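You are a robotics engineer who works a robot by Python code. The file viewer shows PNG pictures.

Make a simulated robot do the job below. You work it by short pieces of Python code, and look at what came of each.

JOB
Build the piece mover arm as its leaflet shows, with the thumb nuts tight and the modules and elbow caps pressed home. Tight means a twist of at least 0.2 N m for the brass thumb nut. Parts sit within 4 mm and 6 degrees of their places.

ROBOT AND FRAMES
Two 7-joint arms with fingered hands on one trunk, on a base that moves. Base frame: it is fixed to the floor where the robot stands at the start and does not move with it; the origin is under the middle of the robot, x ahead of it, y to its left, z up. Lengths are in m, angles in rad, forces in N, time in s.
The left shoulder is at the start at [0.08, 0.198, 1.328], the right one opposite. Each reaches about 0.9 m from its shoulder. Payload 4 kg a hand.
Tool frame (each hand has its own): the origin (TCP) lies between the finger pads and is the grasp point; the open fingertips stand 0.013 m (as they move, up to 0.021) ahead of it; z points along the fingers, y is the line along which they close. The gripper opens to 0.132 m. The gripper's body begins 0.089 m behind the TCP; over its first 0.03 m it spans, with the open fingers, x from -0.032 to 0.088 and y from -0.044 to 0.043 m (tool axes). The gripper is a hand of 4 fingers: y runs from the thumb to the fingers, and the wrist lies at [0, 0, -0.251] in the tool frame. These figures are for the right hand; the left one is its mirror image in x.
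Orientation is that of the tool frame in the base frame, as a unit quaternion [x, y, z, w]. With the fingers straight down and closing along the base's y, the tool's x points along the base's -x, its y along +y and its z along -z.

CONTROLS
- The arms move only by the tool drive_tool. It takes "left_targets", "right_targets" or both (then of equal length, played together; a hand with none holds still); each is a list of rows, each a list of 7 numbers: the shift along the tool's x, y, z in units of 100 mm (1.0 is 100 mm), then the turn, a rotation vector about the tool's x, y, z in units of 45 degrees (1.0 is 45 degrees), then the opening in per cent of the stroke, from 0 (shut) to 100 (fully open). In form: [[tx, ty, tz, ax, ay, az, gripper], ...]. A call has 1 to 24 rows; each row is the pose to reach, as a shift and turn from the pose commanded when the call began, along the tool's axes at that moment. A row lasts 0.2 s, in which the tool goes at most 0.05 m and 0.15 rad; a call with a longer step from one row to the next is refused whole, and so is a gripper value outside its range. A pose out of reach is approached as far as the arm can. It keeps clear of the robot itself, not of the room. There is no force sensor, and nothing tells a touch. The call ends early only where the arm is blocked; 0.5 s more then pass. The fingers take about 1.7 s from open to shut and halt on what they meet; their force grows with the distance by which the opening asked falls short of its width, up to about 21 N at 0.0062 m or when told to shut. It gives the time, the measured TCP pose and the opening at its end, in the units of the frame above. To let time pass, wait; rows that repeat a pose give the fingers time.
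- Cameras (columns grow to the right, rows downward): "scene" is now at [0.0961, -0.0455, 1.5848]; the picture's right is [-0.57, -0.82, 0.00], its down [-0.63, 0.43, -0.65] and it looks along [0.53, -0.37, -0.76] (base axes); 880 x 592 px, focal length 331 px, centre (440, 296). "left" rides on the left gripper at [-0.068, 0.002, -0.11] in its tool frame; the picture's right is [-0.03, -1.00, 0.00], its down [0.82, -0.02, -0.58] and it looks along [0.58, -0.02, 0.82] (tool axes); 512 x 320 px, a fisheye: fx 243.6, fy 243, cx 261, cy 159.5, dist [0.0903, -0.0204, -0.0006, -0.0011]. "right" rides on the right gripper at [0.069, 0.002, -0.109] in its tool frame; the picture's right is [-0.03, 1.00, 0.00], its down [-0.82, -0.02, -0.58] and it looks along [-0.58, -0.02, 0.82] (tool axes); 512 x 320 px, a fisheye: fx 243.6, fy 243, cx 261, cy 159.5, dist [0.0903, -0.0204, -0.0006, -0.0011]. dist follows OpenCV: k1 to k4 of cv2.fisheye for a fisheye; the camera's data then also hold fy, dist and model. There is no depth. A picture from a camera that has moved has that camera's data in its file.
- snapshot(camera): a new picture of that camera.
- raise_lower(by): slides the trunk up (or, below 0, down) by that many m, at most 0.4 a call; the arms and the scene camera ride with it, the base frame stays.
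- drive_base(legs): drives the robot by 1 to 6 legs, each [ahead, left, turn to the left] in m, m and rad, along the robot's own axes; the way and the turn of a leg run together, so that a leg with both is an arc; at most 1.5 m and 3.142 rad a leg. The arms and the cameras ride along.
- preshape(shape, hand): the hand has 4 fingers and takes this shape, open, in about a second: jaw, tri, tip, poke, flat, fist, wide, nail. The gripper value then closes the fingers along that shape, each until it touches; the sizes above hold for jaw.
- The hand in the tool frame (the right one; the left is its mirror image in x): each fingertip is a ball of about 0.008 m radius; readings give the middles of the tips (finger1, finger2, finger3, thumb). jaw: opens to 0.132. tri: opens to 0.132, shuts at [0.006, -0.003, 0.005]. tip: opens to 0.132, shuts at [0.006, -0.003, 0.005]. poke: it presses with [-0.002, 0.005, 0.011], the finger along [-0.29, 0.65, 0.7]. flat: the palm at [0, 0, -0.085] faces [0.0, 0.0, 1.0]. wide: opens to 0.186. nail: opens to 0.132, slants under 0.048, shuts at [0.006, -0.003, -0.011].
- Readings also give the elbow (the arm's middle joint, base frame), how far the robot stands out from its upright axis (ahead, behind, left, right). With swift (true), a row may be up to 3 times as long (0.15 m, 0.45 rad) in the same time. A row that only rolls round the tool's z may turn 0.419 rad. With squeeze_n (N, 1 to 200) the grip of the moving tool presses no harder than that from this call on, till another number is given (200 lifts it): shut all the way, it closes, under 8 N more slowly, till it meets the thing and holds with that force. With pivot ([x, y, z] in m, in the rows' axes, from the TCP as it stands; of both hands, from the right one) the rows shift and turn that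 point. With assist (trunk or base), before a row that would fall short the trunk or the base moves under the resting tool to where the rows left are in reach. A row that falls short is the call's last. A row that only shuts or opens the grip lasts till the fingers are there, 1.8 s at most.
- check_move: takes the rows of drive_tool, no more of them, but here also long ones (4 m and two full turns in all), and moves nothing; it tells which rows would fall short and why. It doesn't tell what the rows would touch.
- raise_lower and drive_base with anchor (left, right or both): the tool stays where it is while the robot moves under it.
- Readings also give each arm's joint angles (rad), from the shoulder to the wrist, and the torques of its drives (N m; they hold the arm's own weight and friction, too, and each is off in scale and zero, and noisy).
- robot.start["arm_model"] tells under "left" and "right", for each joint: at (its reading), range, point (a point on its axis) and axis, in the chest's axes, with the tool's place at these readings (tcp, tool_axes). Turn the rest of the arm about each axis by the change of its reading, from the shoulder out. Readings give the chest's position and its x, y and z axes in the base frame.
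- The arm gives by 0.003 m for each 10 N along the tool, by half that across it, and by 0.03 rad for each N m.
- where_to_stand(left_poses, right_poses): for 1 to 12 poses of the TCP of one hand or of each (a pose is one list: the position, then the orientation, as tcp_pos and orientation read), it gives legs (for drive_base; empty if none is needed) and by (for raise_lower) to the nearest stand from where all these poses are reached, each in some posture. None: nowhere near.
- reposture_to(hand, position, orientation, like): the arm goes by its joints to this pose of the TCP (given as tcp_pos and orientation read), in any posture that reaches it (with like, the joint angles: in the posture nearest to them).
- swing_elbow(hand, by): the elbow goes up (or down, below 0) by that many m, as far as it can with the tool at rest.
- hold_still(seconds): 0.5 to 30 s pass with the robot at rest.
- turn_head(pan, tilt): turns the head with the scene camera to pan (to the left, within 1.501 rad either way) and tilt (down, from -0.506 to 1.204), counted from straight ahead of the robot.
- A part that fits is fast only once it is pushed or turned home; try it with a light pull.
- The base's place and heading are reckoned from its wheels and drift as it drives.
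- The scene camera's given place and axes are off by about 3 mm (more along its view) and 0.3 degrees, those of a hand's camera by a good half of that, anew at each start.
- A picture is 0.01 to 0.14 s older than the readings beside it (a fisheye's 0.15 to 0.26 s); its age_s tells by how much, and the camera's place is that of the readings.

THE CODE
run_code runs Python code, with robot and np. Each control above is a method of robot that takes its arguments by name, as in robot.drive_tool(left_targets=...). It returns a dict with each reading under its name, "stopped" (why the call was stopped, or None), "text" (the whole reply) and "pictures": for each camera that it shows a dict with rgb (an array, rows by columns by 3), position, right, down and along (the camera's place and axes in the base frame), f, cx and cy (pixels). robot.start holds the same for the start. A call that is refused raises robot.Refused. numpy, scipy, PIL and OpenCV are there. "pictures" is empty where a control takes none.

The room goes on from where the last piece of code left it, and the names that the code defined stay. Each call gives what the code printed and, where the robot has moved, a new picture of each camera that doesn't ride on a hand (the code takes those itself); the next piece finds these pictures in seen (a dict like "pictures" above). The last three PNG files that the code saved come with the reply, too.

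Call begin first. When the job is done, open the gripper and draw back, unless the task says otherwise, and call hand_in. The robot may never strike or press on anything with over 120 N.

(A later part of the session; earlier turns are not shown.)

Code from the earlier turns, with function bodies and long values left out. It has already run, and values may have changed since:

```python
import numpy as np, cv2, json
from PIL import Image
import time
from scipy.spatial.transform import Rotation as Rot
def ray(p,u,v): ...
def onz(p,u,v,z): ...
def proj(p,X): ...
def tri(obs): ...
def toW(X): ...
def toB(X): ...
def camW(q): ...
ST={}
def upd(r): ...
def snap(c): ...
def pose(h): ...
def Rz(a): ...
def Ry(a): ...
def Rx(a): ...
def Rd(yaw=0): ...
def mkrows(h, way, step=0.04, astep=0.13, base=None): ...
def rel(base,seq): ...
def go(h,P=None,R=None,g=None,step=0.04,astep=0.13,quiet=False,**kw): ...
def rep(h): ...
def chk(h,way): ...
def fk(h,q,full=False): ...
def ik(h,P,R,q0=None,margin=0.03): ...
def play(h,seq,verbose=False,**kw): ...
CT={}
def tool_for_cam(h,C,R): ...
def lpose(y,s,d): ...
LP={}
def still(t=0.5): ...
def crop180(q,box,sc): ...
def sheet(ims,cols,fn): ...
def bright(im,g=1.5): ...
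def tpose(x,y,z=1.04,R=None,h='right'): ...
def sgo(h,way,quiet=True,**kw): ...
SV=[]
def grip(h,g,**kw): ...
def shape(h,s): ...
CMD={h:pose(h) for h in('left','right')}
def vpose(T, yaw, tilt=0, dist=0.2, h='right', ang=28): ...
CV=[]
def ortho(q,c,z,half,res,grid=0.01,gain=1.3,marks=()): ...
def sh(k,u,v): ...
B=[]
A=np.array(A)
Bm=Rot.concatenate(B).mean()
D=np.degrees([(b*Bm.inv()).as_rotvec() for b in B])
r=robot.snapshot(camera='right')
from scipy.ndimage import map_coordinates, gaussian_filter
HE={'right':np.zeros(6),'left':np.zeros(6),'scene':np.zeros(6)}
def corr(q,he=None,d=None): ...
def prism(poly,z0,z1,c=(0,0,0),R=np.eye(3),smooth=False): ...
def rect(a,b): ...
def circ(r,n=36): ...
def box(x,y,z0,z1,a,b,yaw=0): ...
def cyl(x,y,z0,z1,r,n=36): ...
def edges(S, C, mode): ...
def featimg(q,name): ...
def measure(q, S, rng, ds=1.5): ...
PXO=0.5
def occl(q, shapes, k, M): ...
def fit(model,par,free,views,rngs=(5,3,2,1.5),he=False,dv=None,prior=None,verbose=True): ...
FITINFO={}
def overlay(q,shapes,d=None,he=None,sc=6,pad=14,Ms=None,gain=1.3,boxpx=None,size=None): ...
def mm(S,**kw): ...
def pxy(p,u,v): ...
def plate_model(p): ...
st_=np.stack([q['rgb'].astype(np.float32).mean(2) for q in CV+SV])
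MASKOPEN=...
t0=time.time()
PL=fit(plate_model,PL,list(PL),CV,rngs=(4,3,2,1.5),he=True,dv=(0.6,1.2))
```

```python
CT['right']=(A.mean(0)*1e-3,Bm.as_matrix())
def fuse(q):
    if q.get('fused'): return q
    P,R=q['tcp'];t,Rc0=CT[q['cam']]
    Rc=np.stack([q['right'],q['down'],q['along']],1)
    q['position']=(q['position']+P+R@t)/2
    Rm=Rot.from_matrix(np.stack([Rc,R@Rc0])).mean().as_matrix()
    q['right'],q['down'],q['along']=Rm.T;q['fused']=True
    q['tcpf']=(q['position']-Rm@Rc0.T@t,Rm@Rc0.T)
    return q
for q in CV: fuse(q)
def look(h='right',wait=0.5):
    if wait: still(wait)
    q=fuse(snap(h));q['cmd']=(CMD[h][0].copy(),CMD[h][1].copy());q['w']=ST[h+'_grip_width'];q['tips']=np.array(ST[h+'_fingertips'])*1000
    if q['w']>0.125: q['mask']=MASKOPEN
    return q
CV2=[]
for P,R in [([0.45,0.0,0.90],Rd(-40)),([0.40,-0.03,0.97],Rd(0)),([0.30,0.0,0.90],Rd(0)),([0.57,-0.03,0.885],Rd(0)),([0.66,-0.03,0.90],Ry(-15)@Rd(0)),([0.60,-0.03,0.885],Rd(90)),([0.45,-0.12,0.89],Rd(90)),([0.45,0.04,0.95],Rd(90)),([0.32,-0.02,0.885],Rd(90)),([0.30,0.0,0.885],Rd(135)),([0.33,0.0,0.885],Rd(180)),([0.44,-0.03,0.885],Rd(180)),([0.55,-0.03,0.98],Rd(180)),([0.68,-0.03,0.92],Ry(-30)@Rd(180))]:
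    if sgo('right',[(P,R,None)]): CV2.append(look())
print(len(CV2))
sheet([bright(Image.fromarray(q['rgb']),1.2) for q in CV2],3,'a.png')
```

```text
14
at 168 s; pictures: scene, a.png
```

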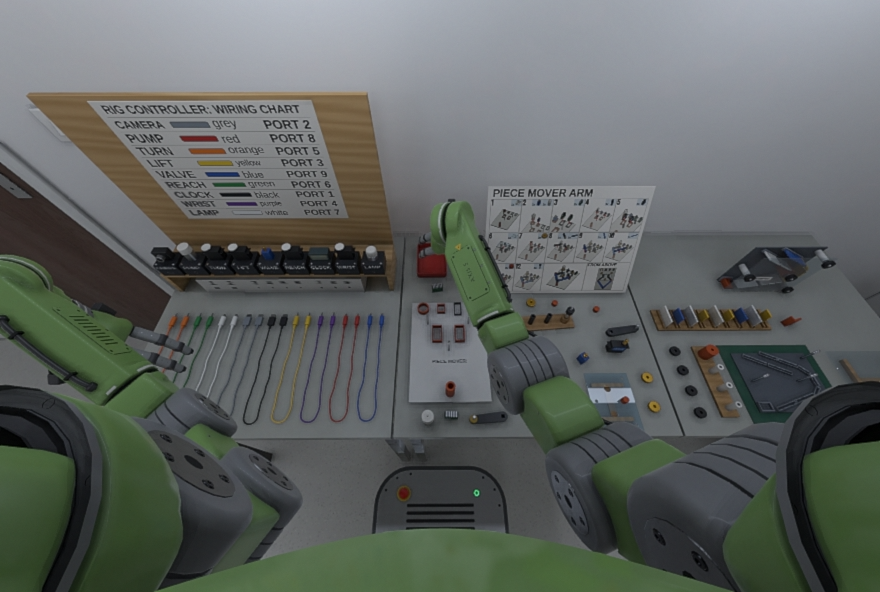

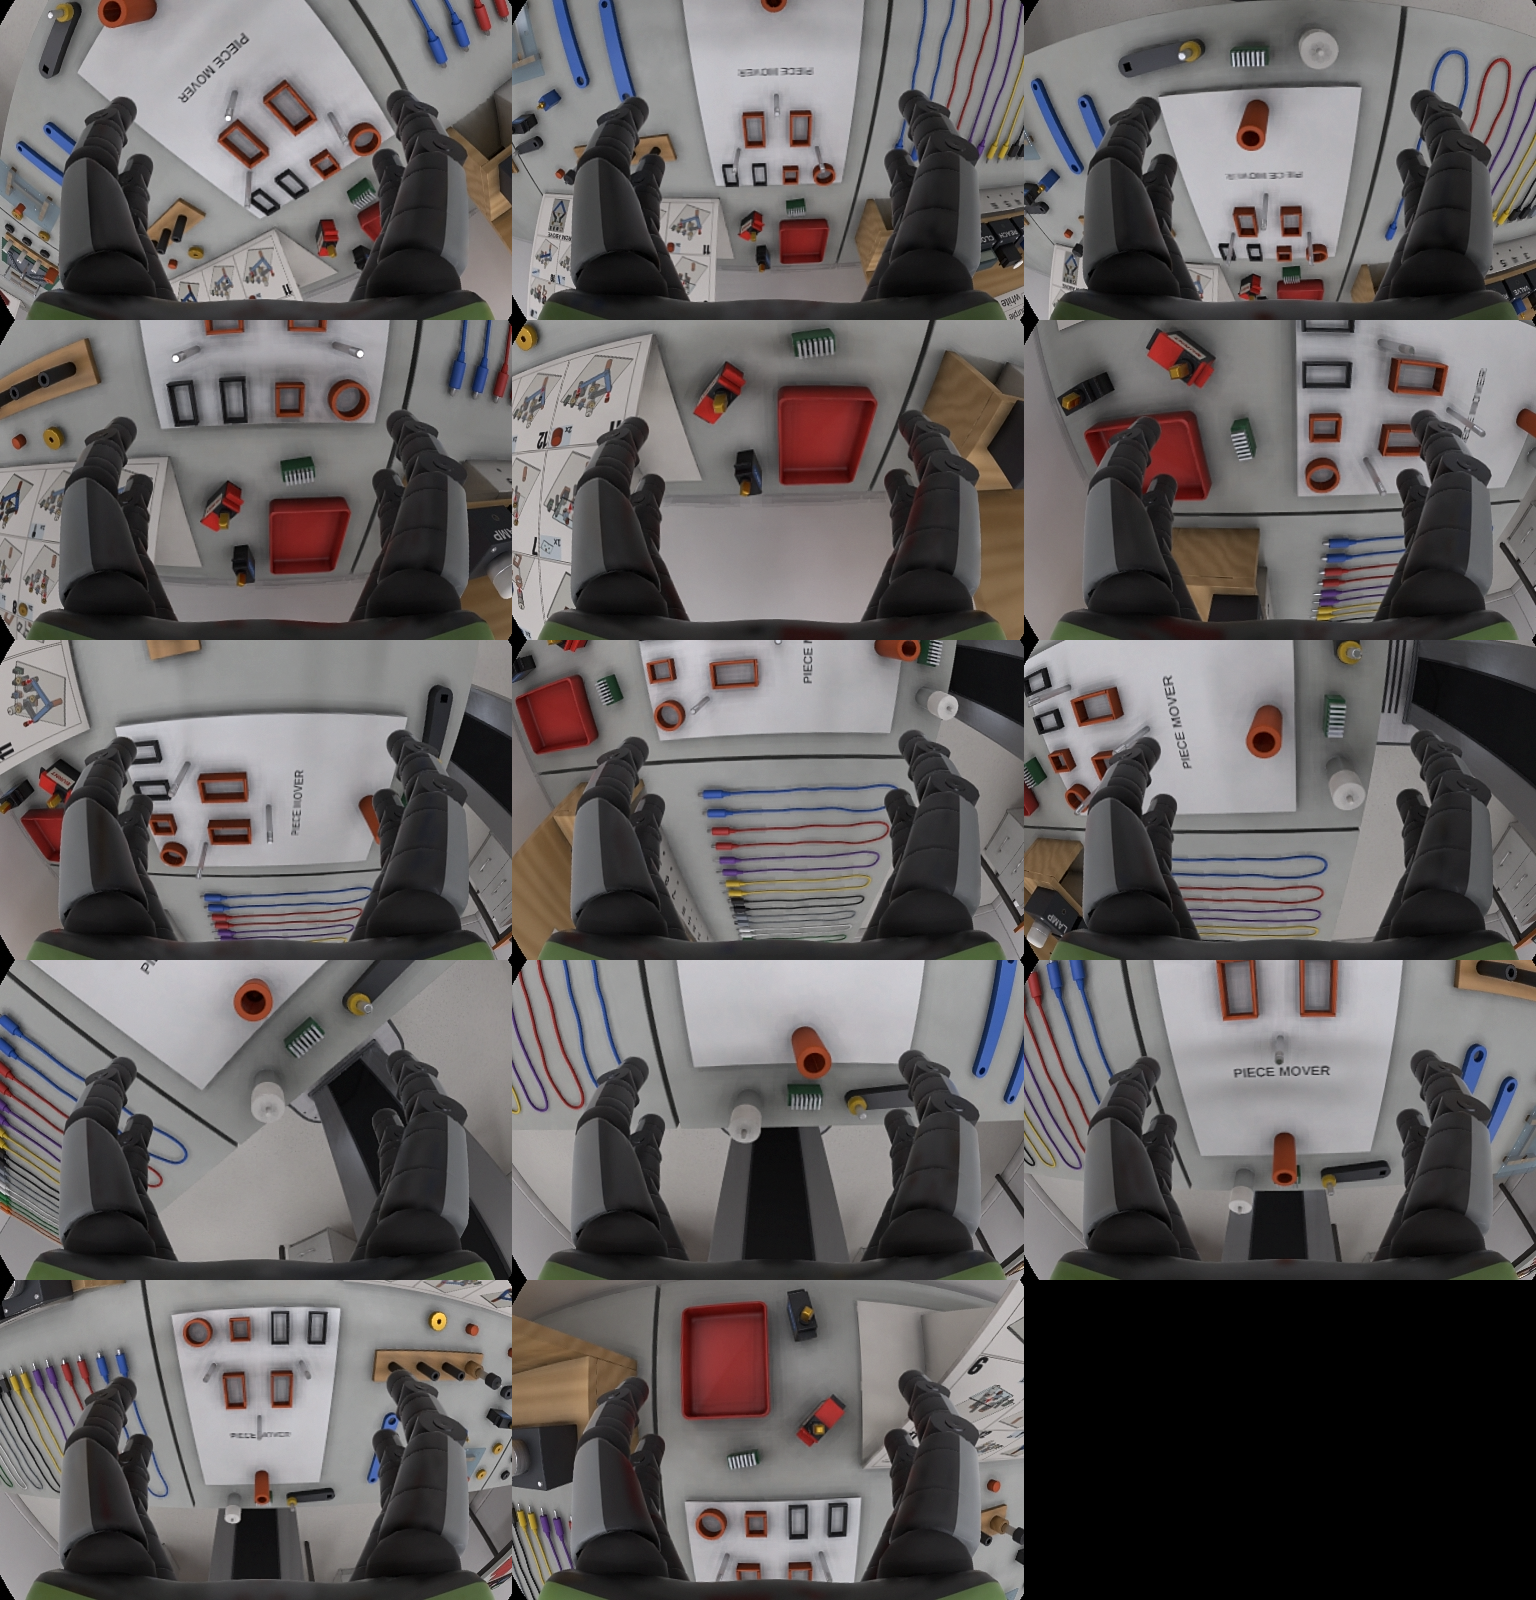

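```python
def plate_model2(p):
    L=plate_model(p);z=p['z']
    L.append(mm(cyl(*pxy(p,p['pu'],p['pv']),z,z+p['ph'],p['pr']),feat='orange',thr=20,solid=True))
    return L
PL.update(pu=-163,pv=0,ph=52,pr=11.5)
ALL=CV+CV2
PL=fit(plate_model2,PL,['pu','pv','ph','pr'],ALL,rngs=(8,5,3))
PL=fit(plate_model2,PL,list(PL),ALL,rngs=(4,3,2,1.5,1.5),he=True,dv=(0.45,1.0));HE['right']=FITINFO['he']
print(FITINFO['he'],FITINFO['sd'][len(PL):len(PL)+6]);print(FITINFO['D'].std(0),np.abs(FITINFO['D']).max(0))
DALL=FITINFO['D'].copy()
ALLc=[dict(corr(q,None,d),cam='fixed') for q,d in zip(ALL,DALL)];HE['fixed']=np.zeros(6)
def studs_model(p):
    z=PL['z'];L=[]
    for u,v in((p['u1'],p['v1']),(p['u2'],p['v2']),(p['u3'],p['v3'])):
        L.append(mm(cyl(*pxy(PL,u,v),z,z+p['h'],p['r'],24),feat='any',thr=10,mode='tbs'))
    return L+[{k:v for k,v in S.items() if k!='feat'} for S in plate_model2(PL)]
SP=fit(studs_model,dict(u1=35,v1=55,u2=35,v2=-55,u3=-45,v3=0,h=52,r=2.7),['u1','v1','u2','v2','u3','v3','h','r'],ALLc,rngs=(3,2,1.5,1.2))
def outl(p): return [mm(box(*pxy(PL,p['u'],p['v']),PL['z']-p['t'],PL['z'],p['a'],p['b'],PL['yaw']),feat='light',thr=8,mode='T')]
PO=fit(outl,dict(u=-40,v=0,a=282,b=200,t=4),['u','v','a','b'],ALLc,rngs=(6,3,2))
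sheet([overlay(ALLc[i],studs_model(SP)+outl(PO),size=(780,600)) for i in(5,8,12,20)],2,'a.png')
```

```text
n [472, 516, 446, 415, 509, 530, 451, 414, 381, 474, 513, 404, 445, 328, 331, 314, 0, 401, 384, 225, 369, 48, 67, 223, 429, 294] mad 0.68 pu=-156.23(0.07) pv=-0.29(0.04) ph=55.74(0.16) pr=11.35(0.04)
n [469, 517, 453, 415, 511, 532, 453, 416, 381, 472, 515, 403, 443, 323, 330, 316, 0, 400, 376, 224, 367, 46, 66, 224, 428, 288] mad 0.16 x=489.11(0.11) y=-26.38(0.11) yaw=0.41(0.06) z=789.45(0.54) ru=78.07(0.09) rv=68.10(0.10) rh=13.73(0.16) rr=16.45(0.04) vv=18.01(0.05) vh=11.53(0.13) va=26.71(0.09) vb=22.69(0.08) m1=-27.98(0.06) m2=-72.00(0.10) mh=7.70(0.11) ma=38.52(0.08) mb=20.54(0.06) sv=30.02(0.04) sh=13.62(0.09) sa=46.74(0.07) sb=26.72(0.05) pu=-156.13(0.18) pv=-0.07(0.08) ph=54.20(0.20) pr=11.30(0.04)
[-0.3154  1.7234  5.6912  0.0848 -1.7581  0.778 ] [0.1745 0.3332 0.4544 0.5927 0.7375 0.89  ]
[0.2999 0.3397 0.3043 0.4065 0.4441 0.293 ] [0.6944 0.7813 0.6247 0.9082 0.8874 0.8159]
n [122, 179, 151, 171, 132, 198, 172, 124, 138, 189, 178, 214, 158, 109, 124, 95, 0, 190, 178, 44, 96, 0, 0, 33, 130, 92] mad 0.20 u1=34.00(0.04) v1=55.07(0.04) u2=33.98(0.04) v2=-55.01(0.04) u3=-44.08(0.04) v3=0.00(0.04) h=52.49(0.10) r=2.96(0.02)
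n [66, 108, 76, 81, 91, 73, 57, 52, 60, 62, 87, 83, 63, 70, 100, 46, 0, 53, 71, 60, 56, 46, 41, 69, 116, 53] mad 0.25 u=-38.00(0.04) v=0.03(0.03) a=279.27(0.08) b=199.19(0.07)
at 168 s; pictures: a.png
```

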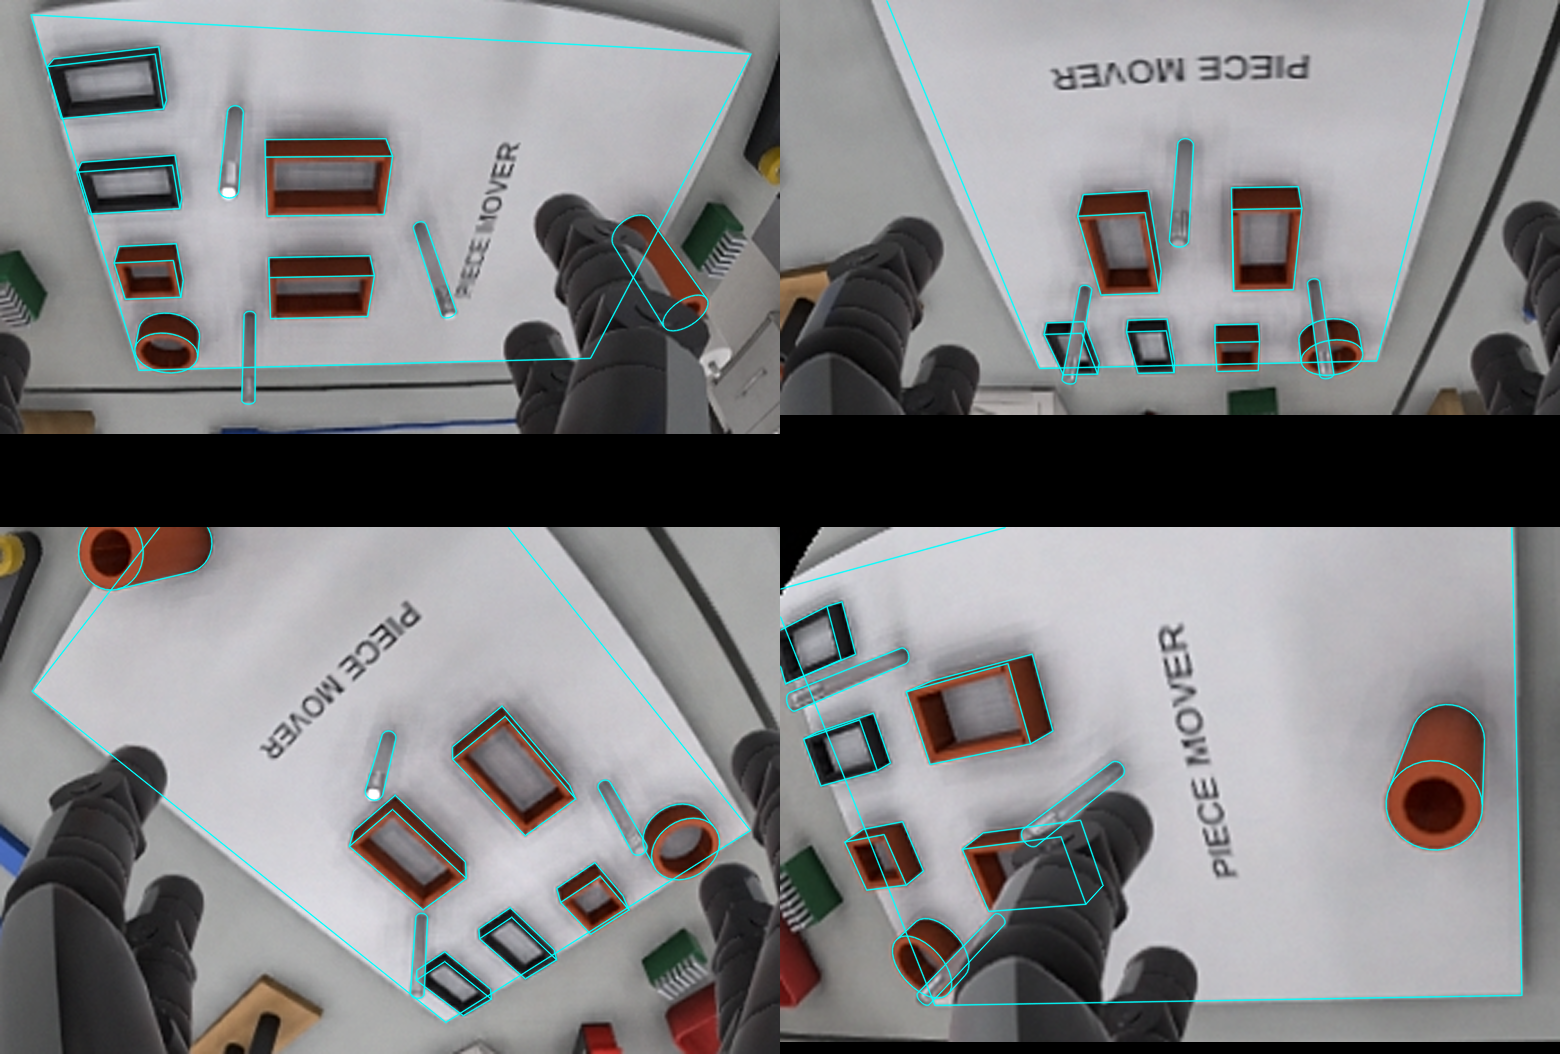

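```python
def inner_model(p):
    z=PL['z'];L=[]
    def notwall(X,q): return np.ones(len(X),bool)
    kw=dict(feat='nb',sign=-1,thr=30,mode='f')
    L.append(mm(cyl(*pxy(PL,78,68),z,z+PL['rh'],p['rr']),**kw))
    L.append(mm(box(*pxy(PL,78,18),z,z+PL['vh'],p['va'],p['vb'],PL['yaw']),**kw))
    for v in(-28,-72): L.append(mm(box(*pxy(PL,78,v),z,z+PL['mh'],p['ma'],p['mb'],PL['yaw']),**kw))
    for v in(30,-30): L.append(mm(box(*pxy(PL,0,v),z,z+PL['sh'],p['sa'],p['sb'],PL['yaw']),**kw))
    L.append(mm(cyl(*pxy(PL,-156,0),z,z+PL['ph'],p['pr']),feat='nr',thr=15,mode='T'))
    return L
IN=fit(inner_model,dict(rr=12.7,va=21,vb=17,ma=33,mb=15,sa=41,sb=21,pr=7),['rr','va','vb','ma','mb','sa','sb','pr'],ALLc,rngs=(2,1.5,1.2))
def near(q,X,half=30,size=390,gain=1.4,shapes=None):
    qc=corr(q);u,v=proj(qc,X)[0];H,Wd=q['rgb'].shape[:2]
    u=int(np.clip(u,half,Wd-half));v=int(np.clip(v,half,H-half))
    b=(u-half,v-half,u+half,v+half)
    if shapes: return overlay(q,shapes,boxpx=b,size=(size,size),gain=gain)
    return bright(Image.fromarray(q['rgb']).crop(b).resize((size,size),Image.BICUBIC),gain)
def sh2(k,u,v): return (ALLc[12+k],u-512*(k%3),v-320*(k//3))
print('pump tip',tri([sh2(2,1322,47),sh2(8,1350,797),sh2(9,267,1106),sh2(10,744,1133)]))
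print('mod1',tri([sh2(2,1250,59),sh2(8,1338,721),sh2(9,308,1041),sh2(10,805,1102)]))
print('mod2',tri([sh2(3,299,476),sh2(4,815,349),sh2(5,1242,445),sh2(13,743,1461)]))
print('servo2 shaft',tri([sh2(3,243,579),sh2(4,746,488),sh2(5,1067,405),sh2(13,807,1312)]))
sheet([near(ALLc[12+k],[0.275,0.035,0.81]) for k in(2,8,9,10)]+[near(ALLc[12+k],[0.28,-0.03,0.8]) for k in(2,8,9,10)]+[near(ALLc[12+k],[0.64,0.01,0.8]) for k in(3,4,5,13)],4,'a.png')
```

```text
n [116, 154, 96, 52, 170, 90, 96, 62, 50, 79, 81, 26, 121, 76, 76, 72, 0, 88, 46, 72, 83, 36, 36, 85, 128, 51] mad 0.27 rr=12.65(0.26) va=20.95(0.20) vb=16.83(0.22) ma=33.59(0.13) mb=15.45(0.07) sa=41.29(0.19) sb=21.03(0.07) pr=7.10(0.04)
pump tip (array([0.2679, 0.0262, 0.8293]), array([0.0014, 0.0005, 0.0029, 0.0022]))
mod1 (array([ 0.2788, -0.029 ,  0.8036]), array([0.0013, 0.001 , 0.0018, 0.0008]))
mod2 (array([0.6395, 0.003 , 0.8029]), array([0.0004, 0.0005, 0.0002, 0.0004]))
servo2 shaft (array([ 0.7798, -0.0604,  0.8271]), array([0.0014, 0.0024, 0.0037, 0.0018]))
at 168 s; pictures: a.png
```

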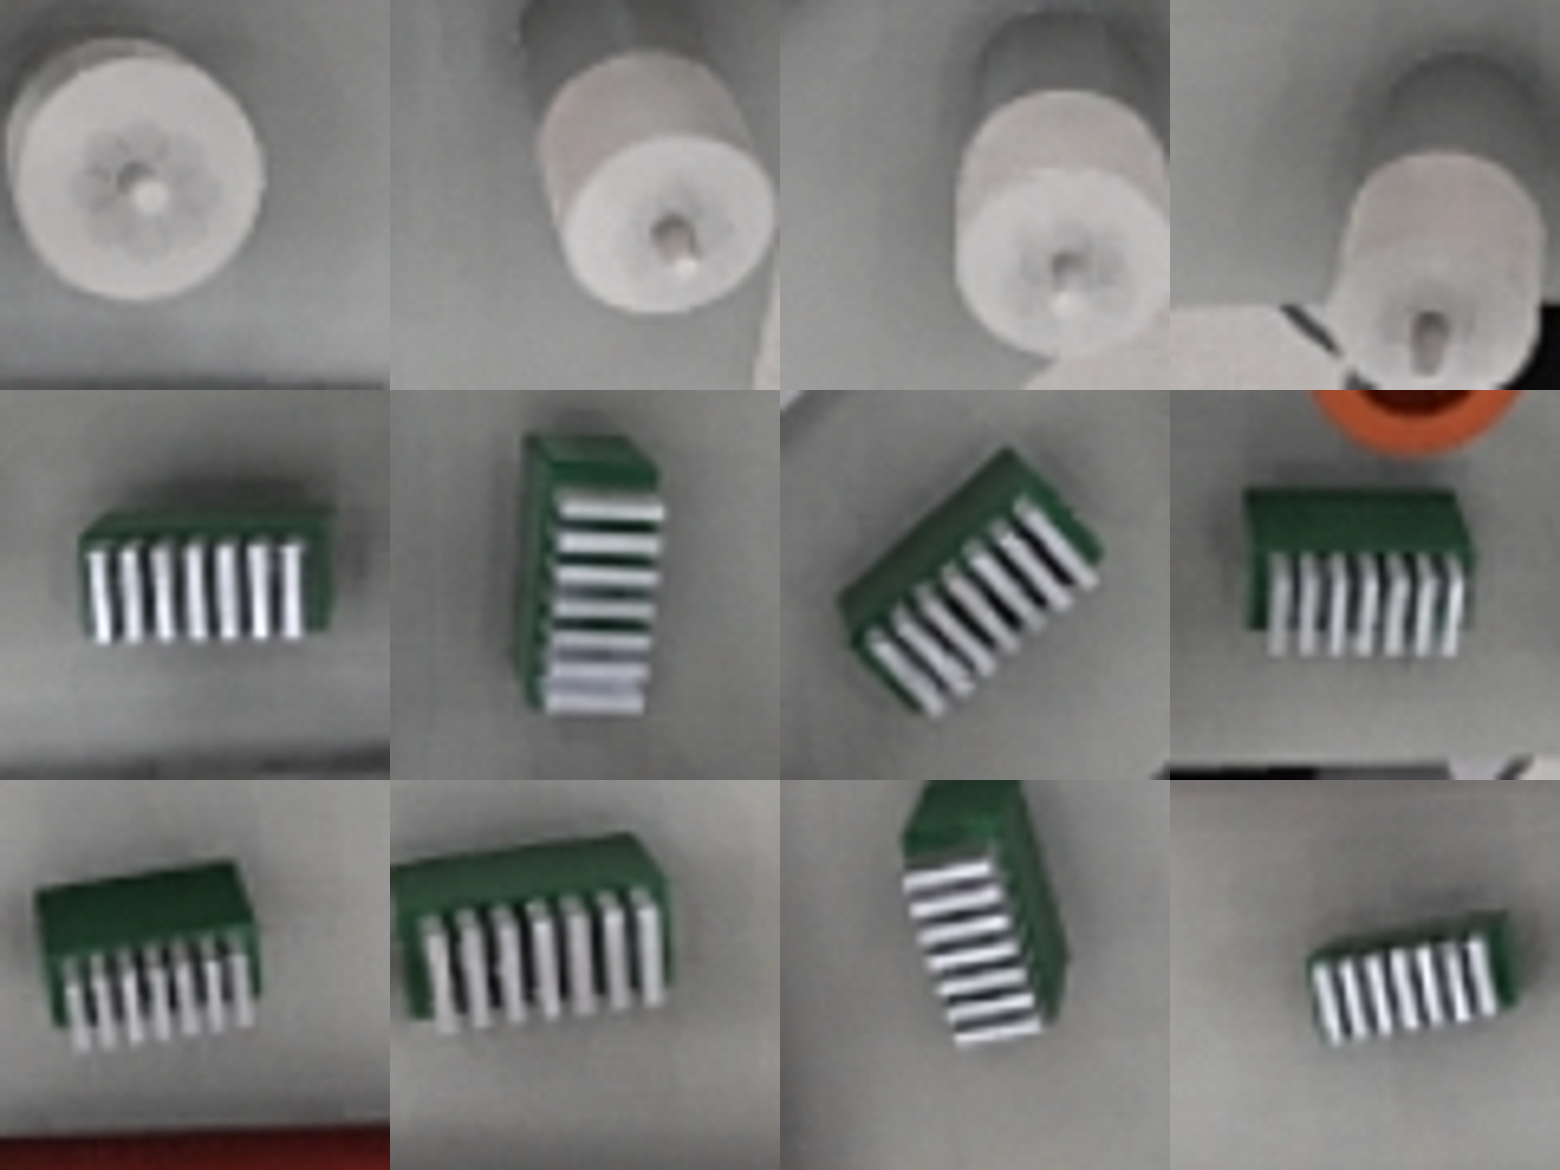

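```python
def pump_model(p):
    return [mm(cyl(p['x'],p['y'],p['z1'],p['z2'],p['r2']),feat='light',thr=12,mode='tbs'),
            mm(cyl(p['x'],p['y'],p['z0'],p['z1'],p['r']),feat='dark',thr=5,mode='bs')]
V=[ALLc[12+k] for k in(2,8,9,10,11)]+[ALLc[4],ALLc[1]]
PU=dict(x=273,y=26,z0=784,z1=814,z2=832,r=12,r2=12)
print(tri([(ALLc[14],*(proj(corr(ALLc[14]),[0.275,0.035,0.81])[0].astype(int)-30+np.array([150,195])/6.5)),(ALLc[20],*(proj(corr(ALLc[20]),[0.275,0.035,0.81])[0].astype(int)-30+np.array([685-390,262])/6.5)),(ALLc[21],*(proj(corr(ALLc[21]),[0.275,0.035,0.81])[0].astype(int)-30+np.array([1064-780,298])/6.5))]))
PU=fit(lambda p:pump_model(p)[:1],PU,['x','y','z1','z2','r2'],V,rngs=(7,5,3,2,1.5))
PU=fit(pump_model,PU,list(PU),V,rngs=(3,2,1.5))
def mod_model(p): return [mm(box(p['x'],p['y'],p['z0'],p['z0']+p['h'],p['a'],p['b'],p['yaw']),feat='green',thr=5,mode='bs',draw='tbsf')]
def mod_model2(p): return [mm(box(p['x'],p['y'],p['z0'],p['z0']+p['h'],p['a'],p['b'],p['yaw']),feat='nr',thr=20,mode='tbs',draw='tbsf')]
M1=dict(x=280,y=-29,z0=785,h=18,a=32,b=14,yaw=91)
M1=fit(mod_model2,M1,list(M1),V,rngs=(5,3,2,1.5))
V2=[ALLc[12+k] for k in(3,4,5,13,0)]+[ALLc[i] for i in(2,3,6,7)]
M2=dict(x=639,y=3,z0=785,h=18,a=32,b=14,yaw=100)
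M2=fit(mod_model2,M2,list(M2),V2,rngs=(5,3,2,1.5))
sheet([near(ALLc[12+k],[0.273,0.028,0.82],half=36,shapes=pump_model(PU)) for k in(2,8,9,10)]+[near(ALLc[12+k],[0.28,-0.03,0.8],shapes=mod_model2(M1)) for k in(2,8,9,10)]+[near(ALLc[12+k],[0.64,0.003,0.8],shapes=mod_model2(M2)) for k in(3,4,5,13)],4,'a.png')
```

```text
(array([0.2695, 0.0254, 0.8384]), array([0.0001, 0.0004, 0.0003]))
n [42, 47, 42, 52, 45, 50, 49] mad 0.24 x=269.43(0.10) y=24.83(0.08) z1=811.35(0.24) z2=831.77(0.22) r2=13.56(0.07)
n [44, 65, 56, 65, 75, 55, 79] mad 0.27 x=269.44(0.10) y=24.85(0.07) z0=781.28(0.45) z1=811.35(0.24) z2=831.77(0.21) r=12.51(0.17) r2=13.56(0.07)
n [24, 16, 61, 48, 20, 24, 13] mad 0.22 x=279.50(0.16) y=-29.27(0.09) z0=780.84(0.59) h=19.81(0.79) a=31.71(0.19) b=13.11(0.36) yaw=88.27(0.57)
n [54, 56, 55, 16, 38, 46, 60, 42, 41] mad 0.26 x=639.30(0.12) y=3.02(0.10) z0=780.97(0.27) h=18.13(0.48) a=31.46(0.18) b=13.65(0.24) yaw=99.23(0.45)
at 168 s; pictures: a.png
```

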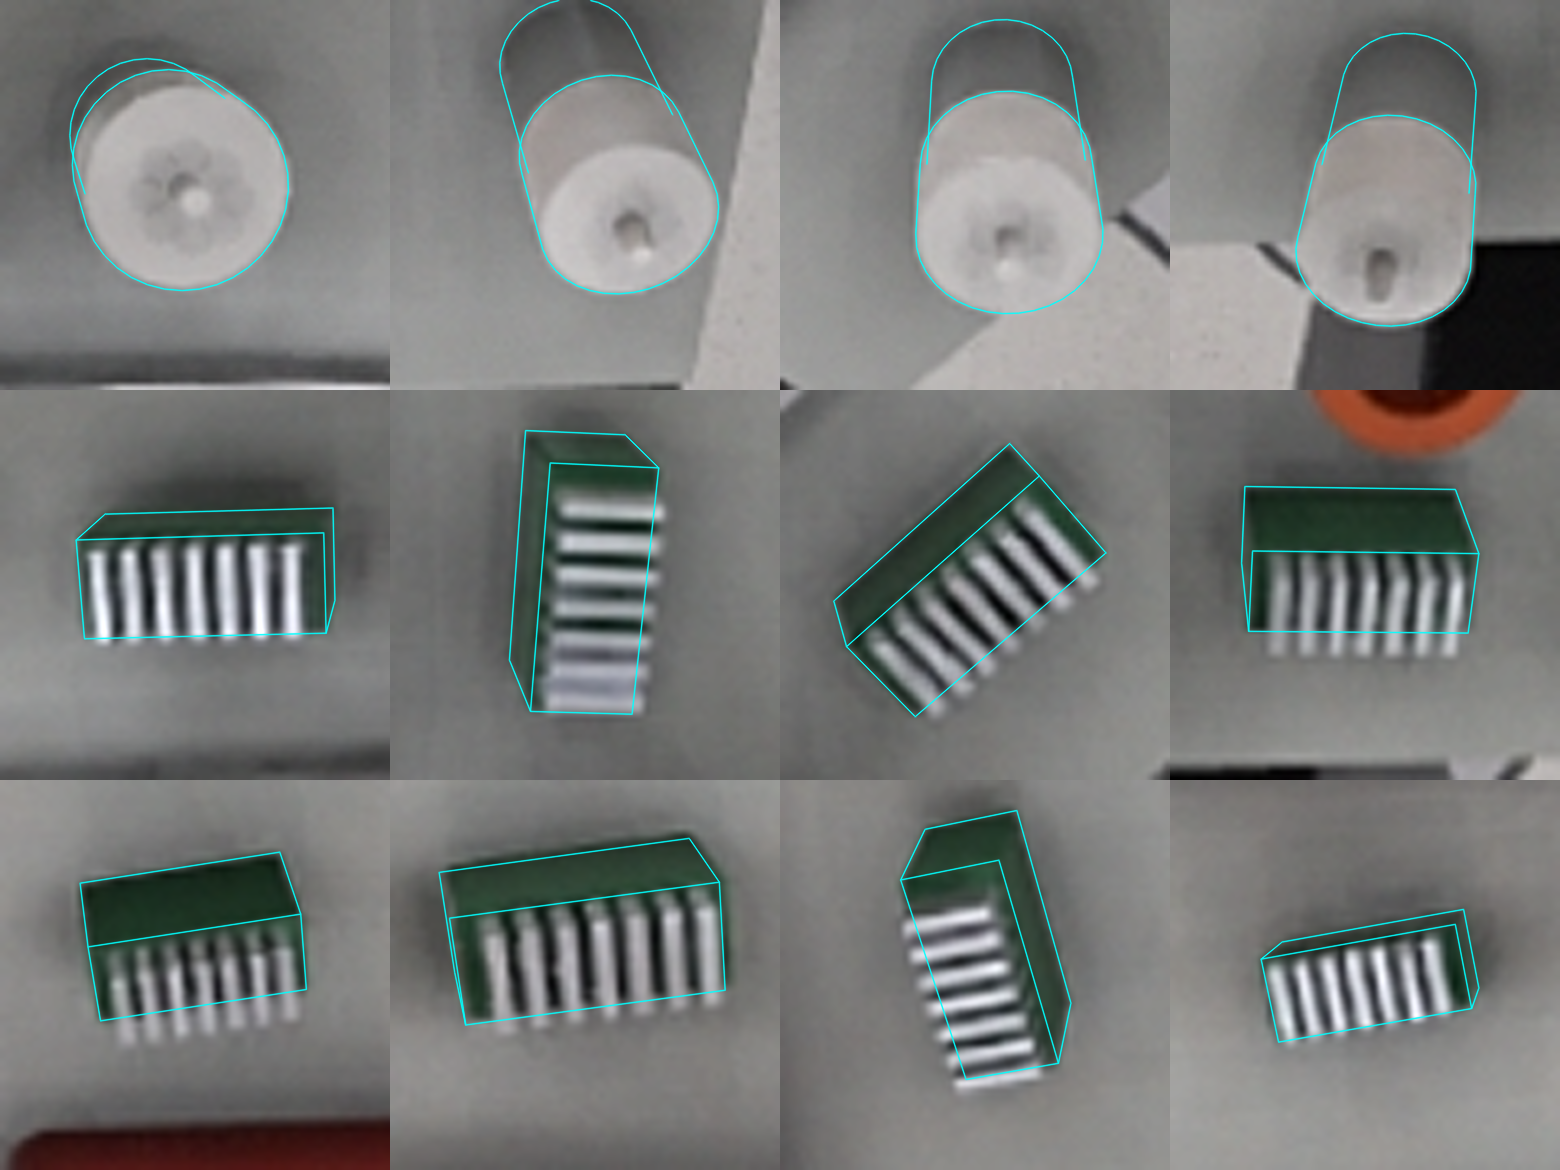

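```python
def camT(h):
    t,Rc=CT[h];he=HE[h]
    return t+Rc@he[:3]*1e-3,Rc@Rot.from_rotvec(he[3:]*1e-3).as_matrix()
def toolof(qc,h='right'):
    t,Rc=camT(h);R=np.stack([qc['right'],qc['down'],qc['along']],1)@Rc.T
    return qc['position']-R@t,R
for q,qc in zip(CV2,ALLc[12:]):
    P,R=toolof(qc);print(np.round((P-q['cmd'][0])*1000,2),np.round(np.degrees(Rot.from_matrix(R@q['cmd'][1].T).as_rotvec()),2))
print(camT('right'))
def tview(q):
    t,Rc=camT(q['cam']);o=dict(q);o['position']=t;o['right'],o['down'],o['along']=Rc.T;o['cam']='fixed';o['_F']=q.setdefault('_F',{});return o
def drawtips(q,sc=3,box=(0,0,512,320),gain=1.5,tips=None):
    tv=tview(q);im=cv2.resize(np.clip(q['rgb'][box[1]:box[3],box[0]:box[2]]*gain,0,255).astype(np.uint8),None,fx=sc,fy=sc,interpolation=cv2.INTER_CUBIC)
    for c in (q['tips'] if tips is None else tips):
        c=np.array(c)*1e-3;d=c-tv['position'];d/=np.linalg.norm(d);a=np.cross(d,[0,1,0.]);a/=np.linalg.norm(a);b=np.cross(d,a)
        t=np.linspace(0,6.283,40);u=(proj(tv,c+0.008*(np.cos(t)[:,None]*a+np.sin(t)[:,None]*b))-box[:2])*sc-0.5
        cv2.polylines(im,[(u*16).astype(np.int32)],True,(0,255,255),1,cv2.LINE_AA,4)
    return Image.fromarray(im)
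sgo('right',[([0.5,-0.03,0.92],Rd(120),None),([0.35,0.0,0.92],Rd(0),None),([0.2694,0.02485,0.88],Rd(0),40)],quiet=False)
grip('right',40)
q=look();print(q['tips'],q['w'])
drawtips(q,tips=[(sx*18,sy*(q['w']*500+8),5) for sx in(1,-1) for sy in (1,-1)]).save('a.png')
```

```text
[0.28 0.83 0.45] [ 0.01 -0.14  0.05]
[1.68 0.01 0.56] [ 0.08 -0.13  0.08]
[1.55 0.09 0.7 ] [ 0.02 -0.07  0.03]
[ 1.46 -1.43  1.33] [-0.03 -0.11  0.02]
[ 1.68  0.5  -0.96] [0.13 0.03 0.08]
[1.41 1.16 0.38] [0.11 0.1  0.01]
[ 1.08 -0.88  2.19] [0.11 0.13 0.  ]
[1.55 0.21 0.54] [ 0.07  0.15 -0.04]
[-0.24 -2.09 -1.79] [ 0.09  0.08 -0.08]
[0.78 0.14 1.02] [-0.15 -0.06 -0.18]
[-0.36 -0.21  0.52] [-0.22 -0.21  0.2 ]
[ 0.43 -0.06  1.29] [-0.29 -0.21  0.18]
[ 1.78 -0.79  0.77] [-0.18 -0.27  0.18]
[0.69 0.22 0.17] [-0.17 -0.05  0.06]
(array([ 0.0638,  0.0019, -0.1063]), array([[-0.0269, -0.8158, -0.5777],
       [ 0.9996, -0.0213, -0.0165],
       [ 0.0011, -0.5779,  0.8161]]))
right P [0.2697 0.0242 0.8791] err mm [ 0.3 -0.7 -0.9] rot deg [-0.19 -0.26 -0.15] w 0.083 q [-0.862, -0.311, 0.442, 1.899, 1.951, 2.738, 1.246]
[[ 18.2  33.9   5.8]
 [-17.8  33.6   4.3]
 [-18.2 -34.3   5.4]
 [ 18.6 -34.1   5.1]] 0.0522
at 176 s; pictures: scene, a.png
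```

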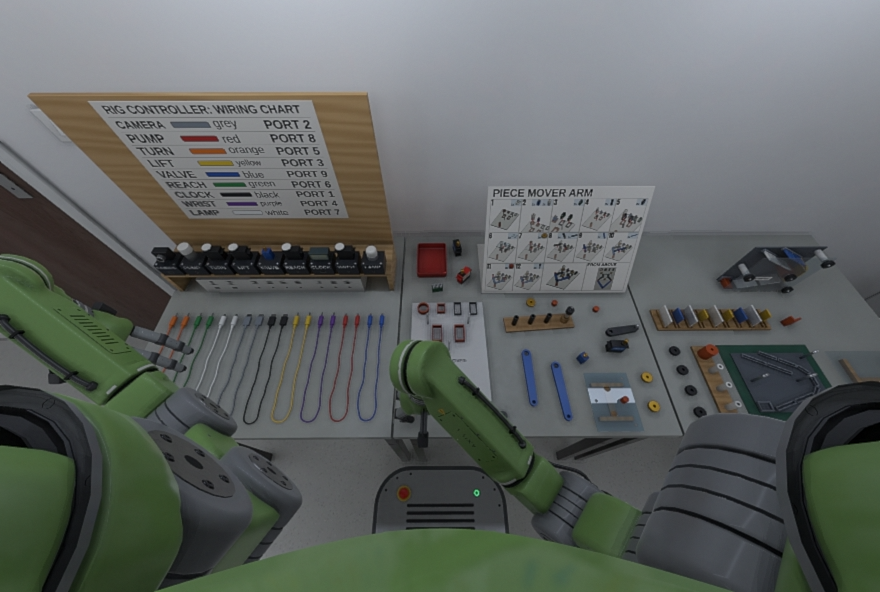

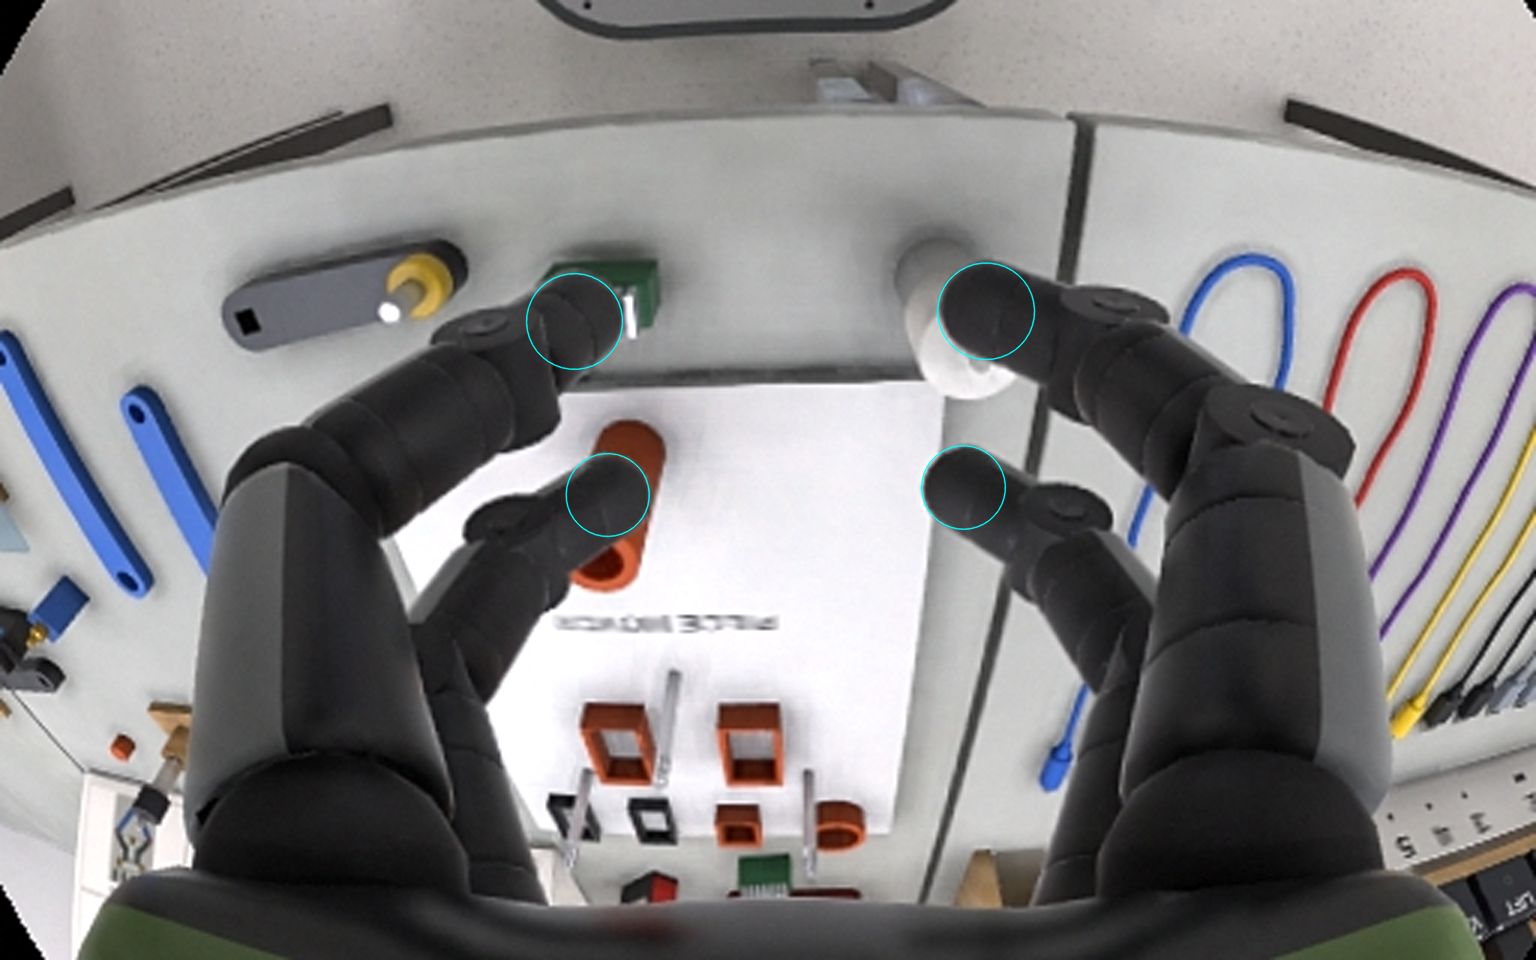

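```python
print(q['position'],q['tcp'],q['cmd'],ST['robot x, y, heading'],ST['chest position'])
q2=look()
print(q2['position'],q2['tcp'][0])
sheet([overlay(qq,plate_model2(PL)+pump_model(PU)+mod_model2(M1),boxpx=(0,0,512,320),sc=1.5) for qq in(q,q2)],2,'a.png')
```

```text
[0.201  0.0263 0.989 ] (array([0.2696, 0.024 , 0.8787]), array([[-1.    ,  0.0006,  0.002 ],
       [ 0.0006,  1.    ,  0.0003],
       [-0.002 ,  0.0003, -1.    ]])) (array([0.2694, 0.0249, 0.88  ]), array([[-1.,  0.,  0.],
       [ 0.,  1.,  0.],
       [ 0.,  0., -1.]])) [0.3011, -0.1745, -0.331] [0.2989, -0.1753, 1.3496]
[0.201  0.0263 0.989 ] [0.2696 0.024  0.8787]
at 176 s; pictures: scene, a.png
```

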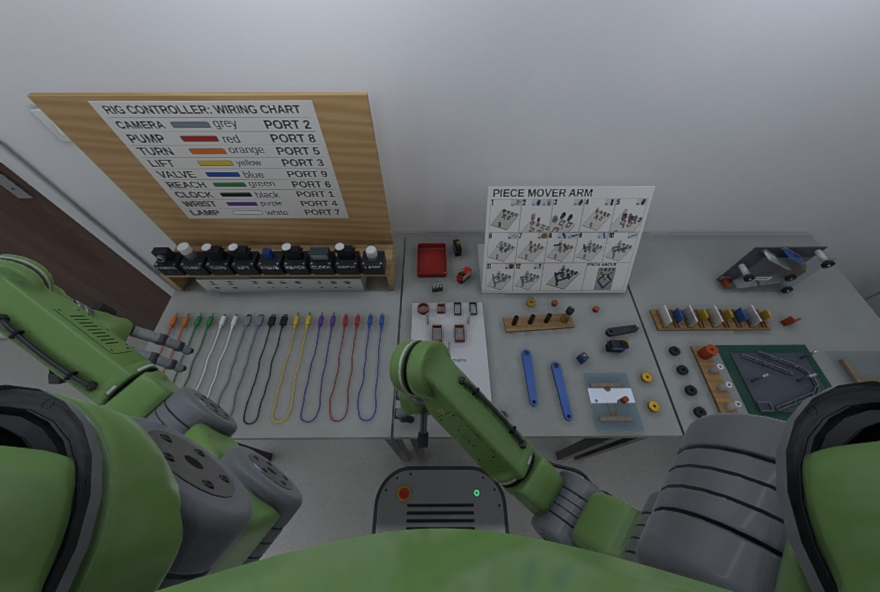

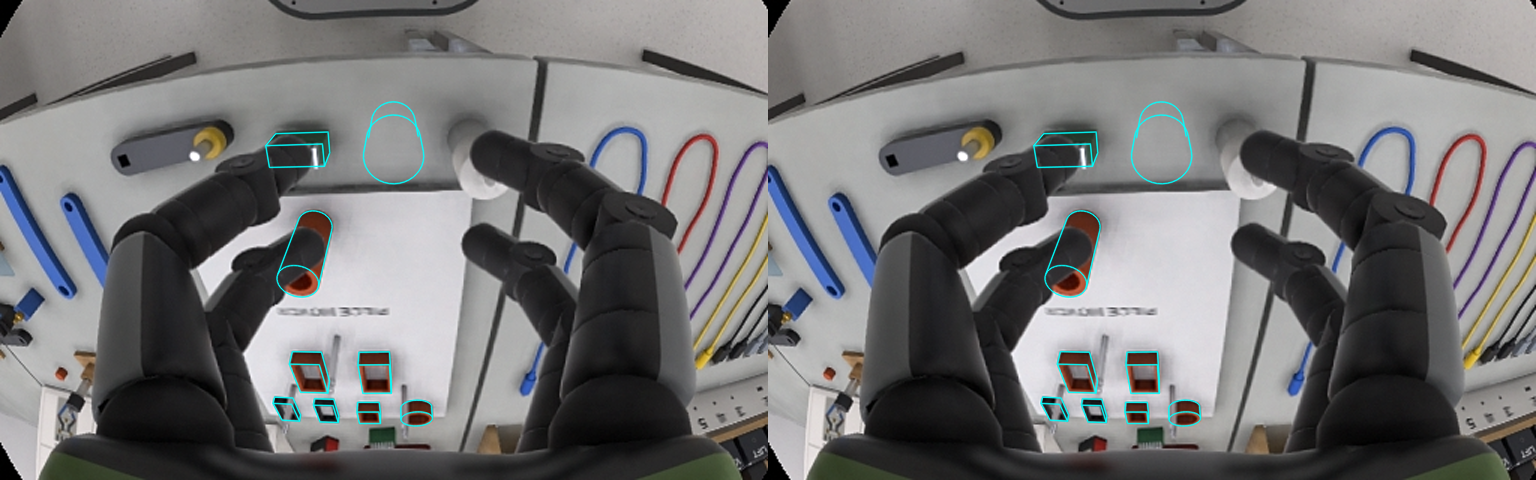

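```python
X=onz(corr(q),(488/1.5),(178/1.5),0.832);print(X)
def fmask(q):
    a=q['rgb'].astype(np.float32);l=a.mean(2);sat=a.max(2)-a.min(2)
    ref=np.percentile(l,75)
    m=((l<0.5*ref)&(sat<14)).astype(np.uint8)
    m=cv2.morphologyEx(m,cv2.MORPH_CLOSE,np.ones((3,3),np.uint8))
    m=cv2.morphologyEx(m,cv2.MORPH_OPEN,cv2.getStructuringElement(cv2.MORPH_ELLIPSE,(15,15)))
    m[292:]=1
    n,lab=cv2.connectedComponents(m);m=(lab==lab[310,256]).astype(np.uint8)
    return cv2.dilate(m,cv2.getStructuringElement(cv2.MORPH_ELLIPSE,(7,7)))>0
def look(h='right',wait=0.5):
    if wait: still(wait)
    q=fuse(snap(h));q['cmd']=(CMD[h][0].copy(),CMD[h][1].copy());q['w']=ST[h+'_grip_width'];q['tips']=np.array(ST[h+'_fingertips'])*1000
    q['mask']=MASKOPEN if (q['w']>0.125 and h=='right') else fmask(q)
    return q
go('right',[X[0],X[1],0.88],Rd(0))
qa=look()
go('right',[X[0],X[1],0.88],Rd(30))
qb=look()
PU.update(x=X[0]*1000,y=X[1]*1000)
PU=fit(pump_model,PU,['x','y'],[qa,qb],rngs=(7,4,2,1.5))
sheet([overlay(qq,plate_model2(PL)+pump_model(PU)+mod_model2(M1),boxpx=(128,40,384,200),sc=3) for qq in(qa,qb)]+[Image.fromarray((qq['rgb']*(1-0.6*qq['mask'][...,None]*np.array([0,1,1]))*1.2).clip(0,255).astype(np.uint8)) for qq in (qa,qb)],2,'a.png')
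```

```text
[0.2805 0.069  0.832 ]
right P [0.2793 0.0681 0.879 ] err mm [-1.1 -0.9 -1. ] rot deg [-0.34 -0.06  0.08] w 0.0523 q [-0.927, -0.171, 0.408, 1.787, 1.957, 2.735, 1.314]
right P [0.2798 0.0689 0.8807] err mm [-0.7 -0.1  0.7] rot deg [0.  0.  0.1] w 0.0523 q [-0.92, -0.218, 0.506, 1.721, 2.011, 2.683, 0.833]
n [46, 57] mad 0.76 x=279.39(0.14) y=68.16(0.13)
at 180 s; pictures: scene, a.png
```

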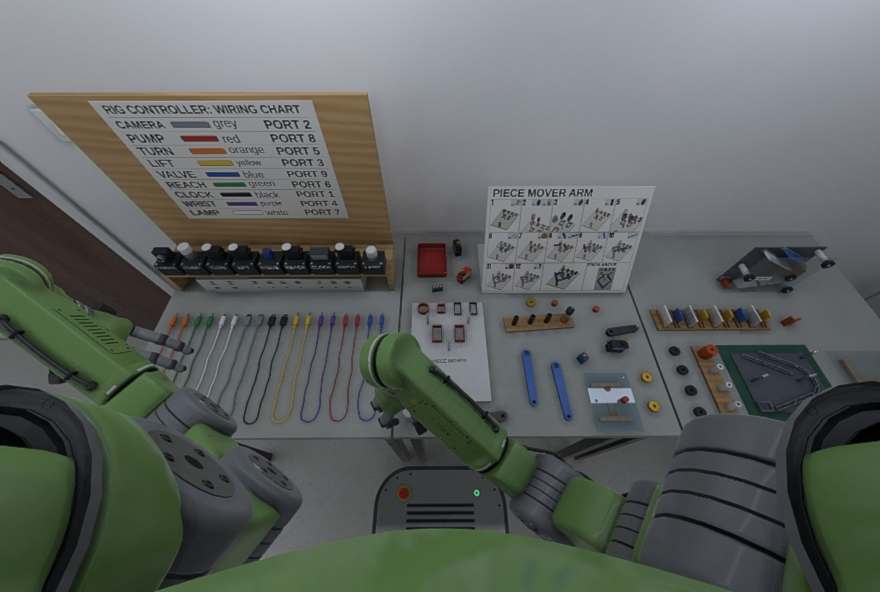

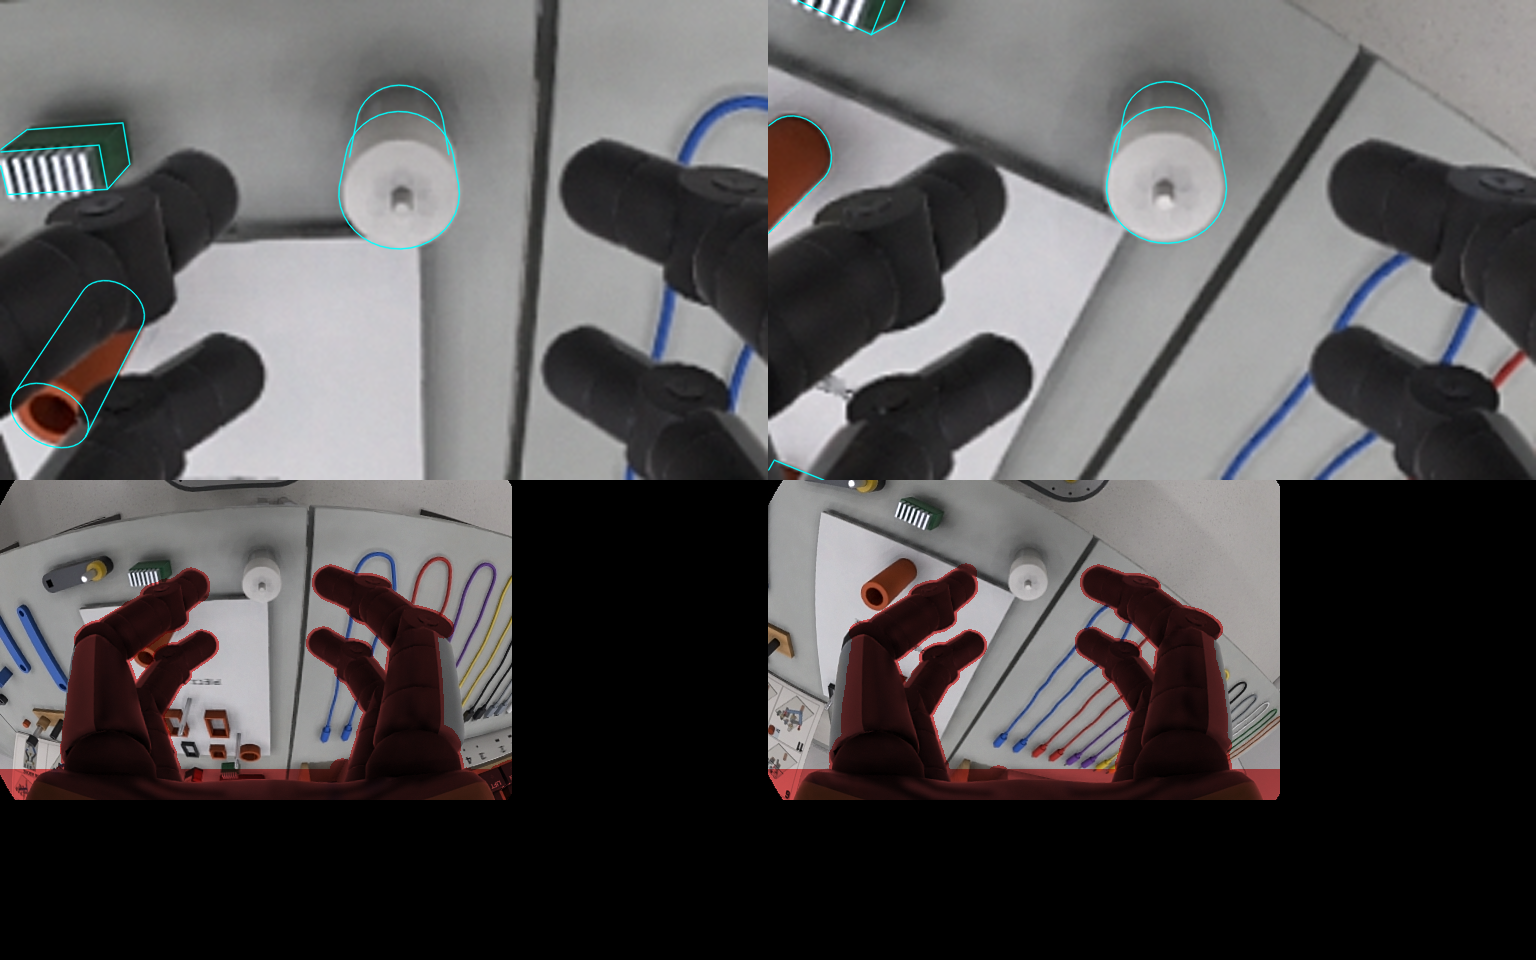

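```python
def est(q):
    return toolof(corr(q),q['cam'])
go('right',[0.2794,0.0682,0.87],Rd(0))
go('right',[0.2794,0.0682,0.827],Rd(0),step=0.015)
qa=look()
PUa=fit(pump_model,PU,['x','y'],[qa],rngs=(3,2,1.5));print(est(qa)[0])
e=np.array([PUa['x'],PUa['y']])*1e-3-est(qa)[0][:2];print('err',e)
if np.linalg.norm(e)<0.004:
    go('right',CMD['right'][0]+[e[0],e[1],0])
    grip('right',24);print(grip('right',0,squeeze_n=21))
    qb=look();print(qb['w'],qb['tips'],est(qb)[0])
    sheet([overlay(qq,pump_model(PUa),boxpx=(180,50,340,200),sc=4.5) for qq in(qa,qb)],2,'a.png')
```

```text
right P [0.2789 0.0667 0.8702] err mm [-0.5 -1.5  0.2] rot deg [-0.36  0.06 -0.04] w 0.0523 q [-0.923, -0.152, 0.361, 1.794, 2.009, 2.679, 1.361]
right P [0.2796 0.069  0.8272] err mm [0.2 0.8 0.2] rot deg [-0.49  0.15  0.1 ] w 0.0523 q [-0.925, -0.096, 0.192, 1.785, 2.218, 2.416, 1.573]
n [18] mad 0.21 x=280.12(0.21) y=68.63(0.19)
[0.2795 0.0686 0.8272]
err [0.0006 0.    ]
right P [0.2799 0.068  0.8272] err mm [-0.1 -0.3  0.2] rot deg [-0.25  0.08 -0.04] w 0.0523 q [-0.922, -0.096, 0.194, 1.787, 2.218, 2.416, 1.567]
0.0
0.0 [[ 17.9   5.5   4.8]
 [-17.5   5.2   4.2]
 [-18.1  -5.7   3.6]
 [ 19.   -4.    4.7]] [0.2806 0.0678 0.8266]
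at 186 s; pictures: scene, a.png
```

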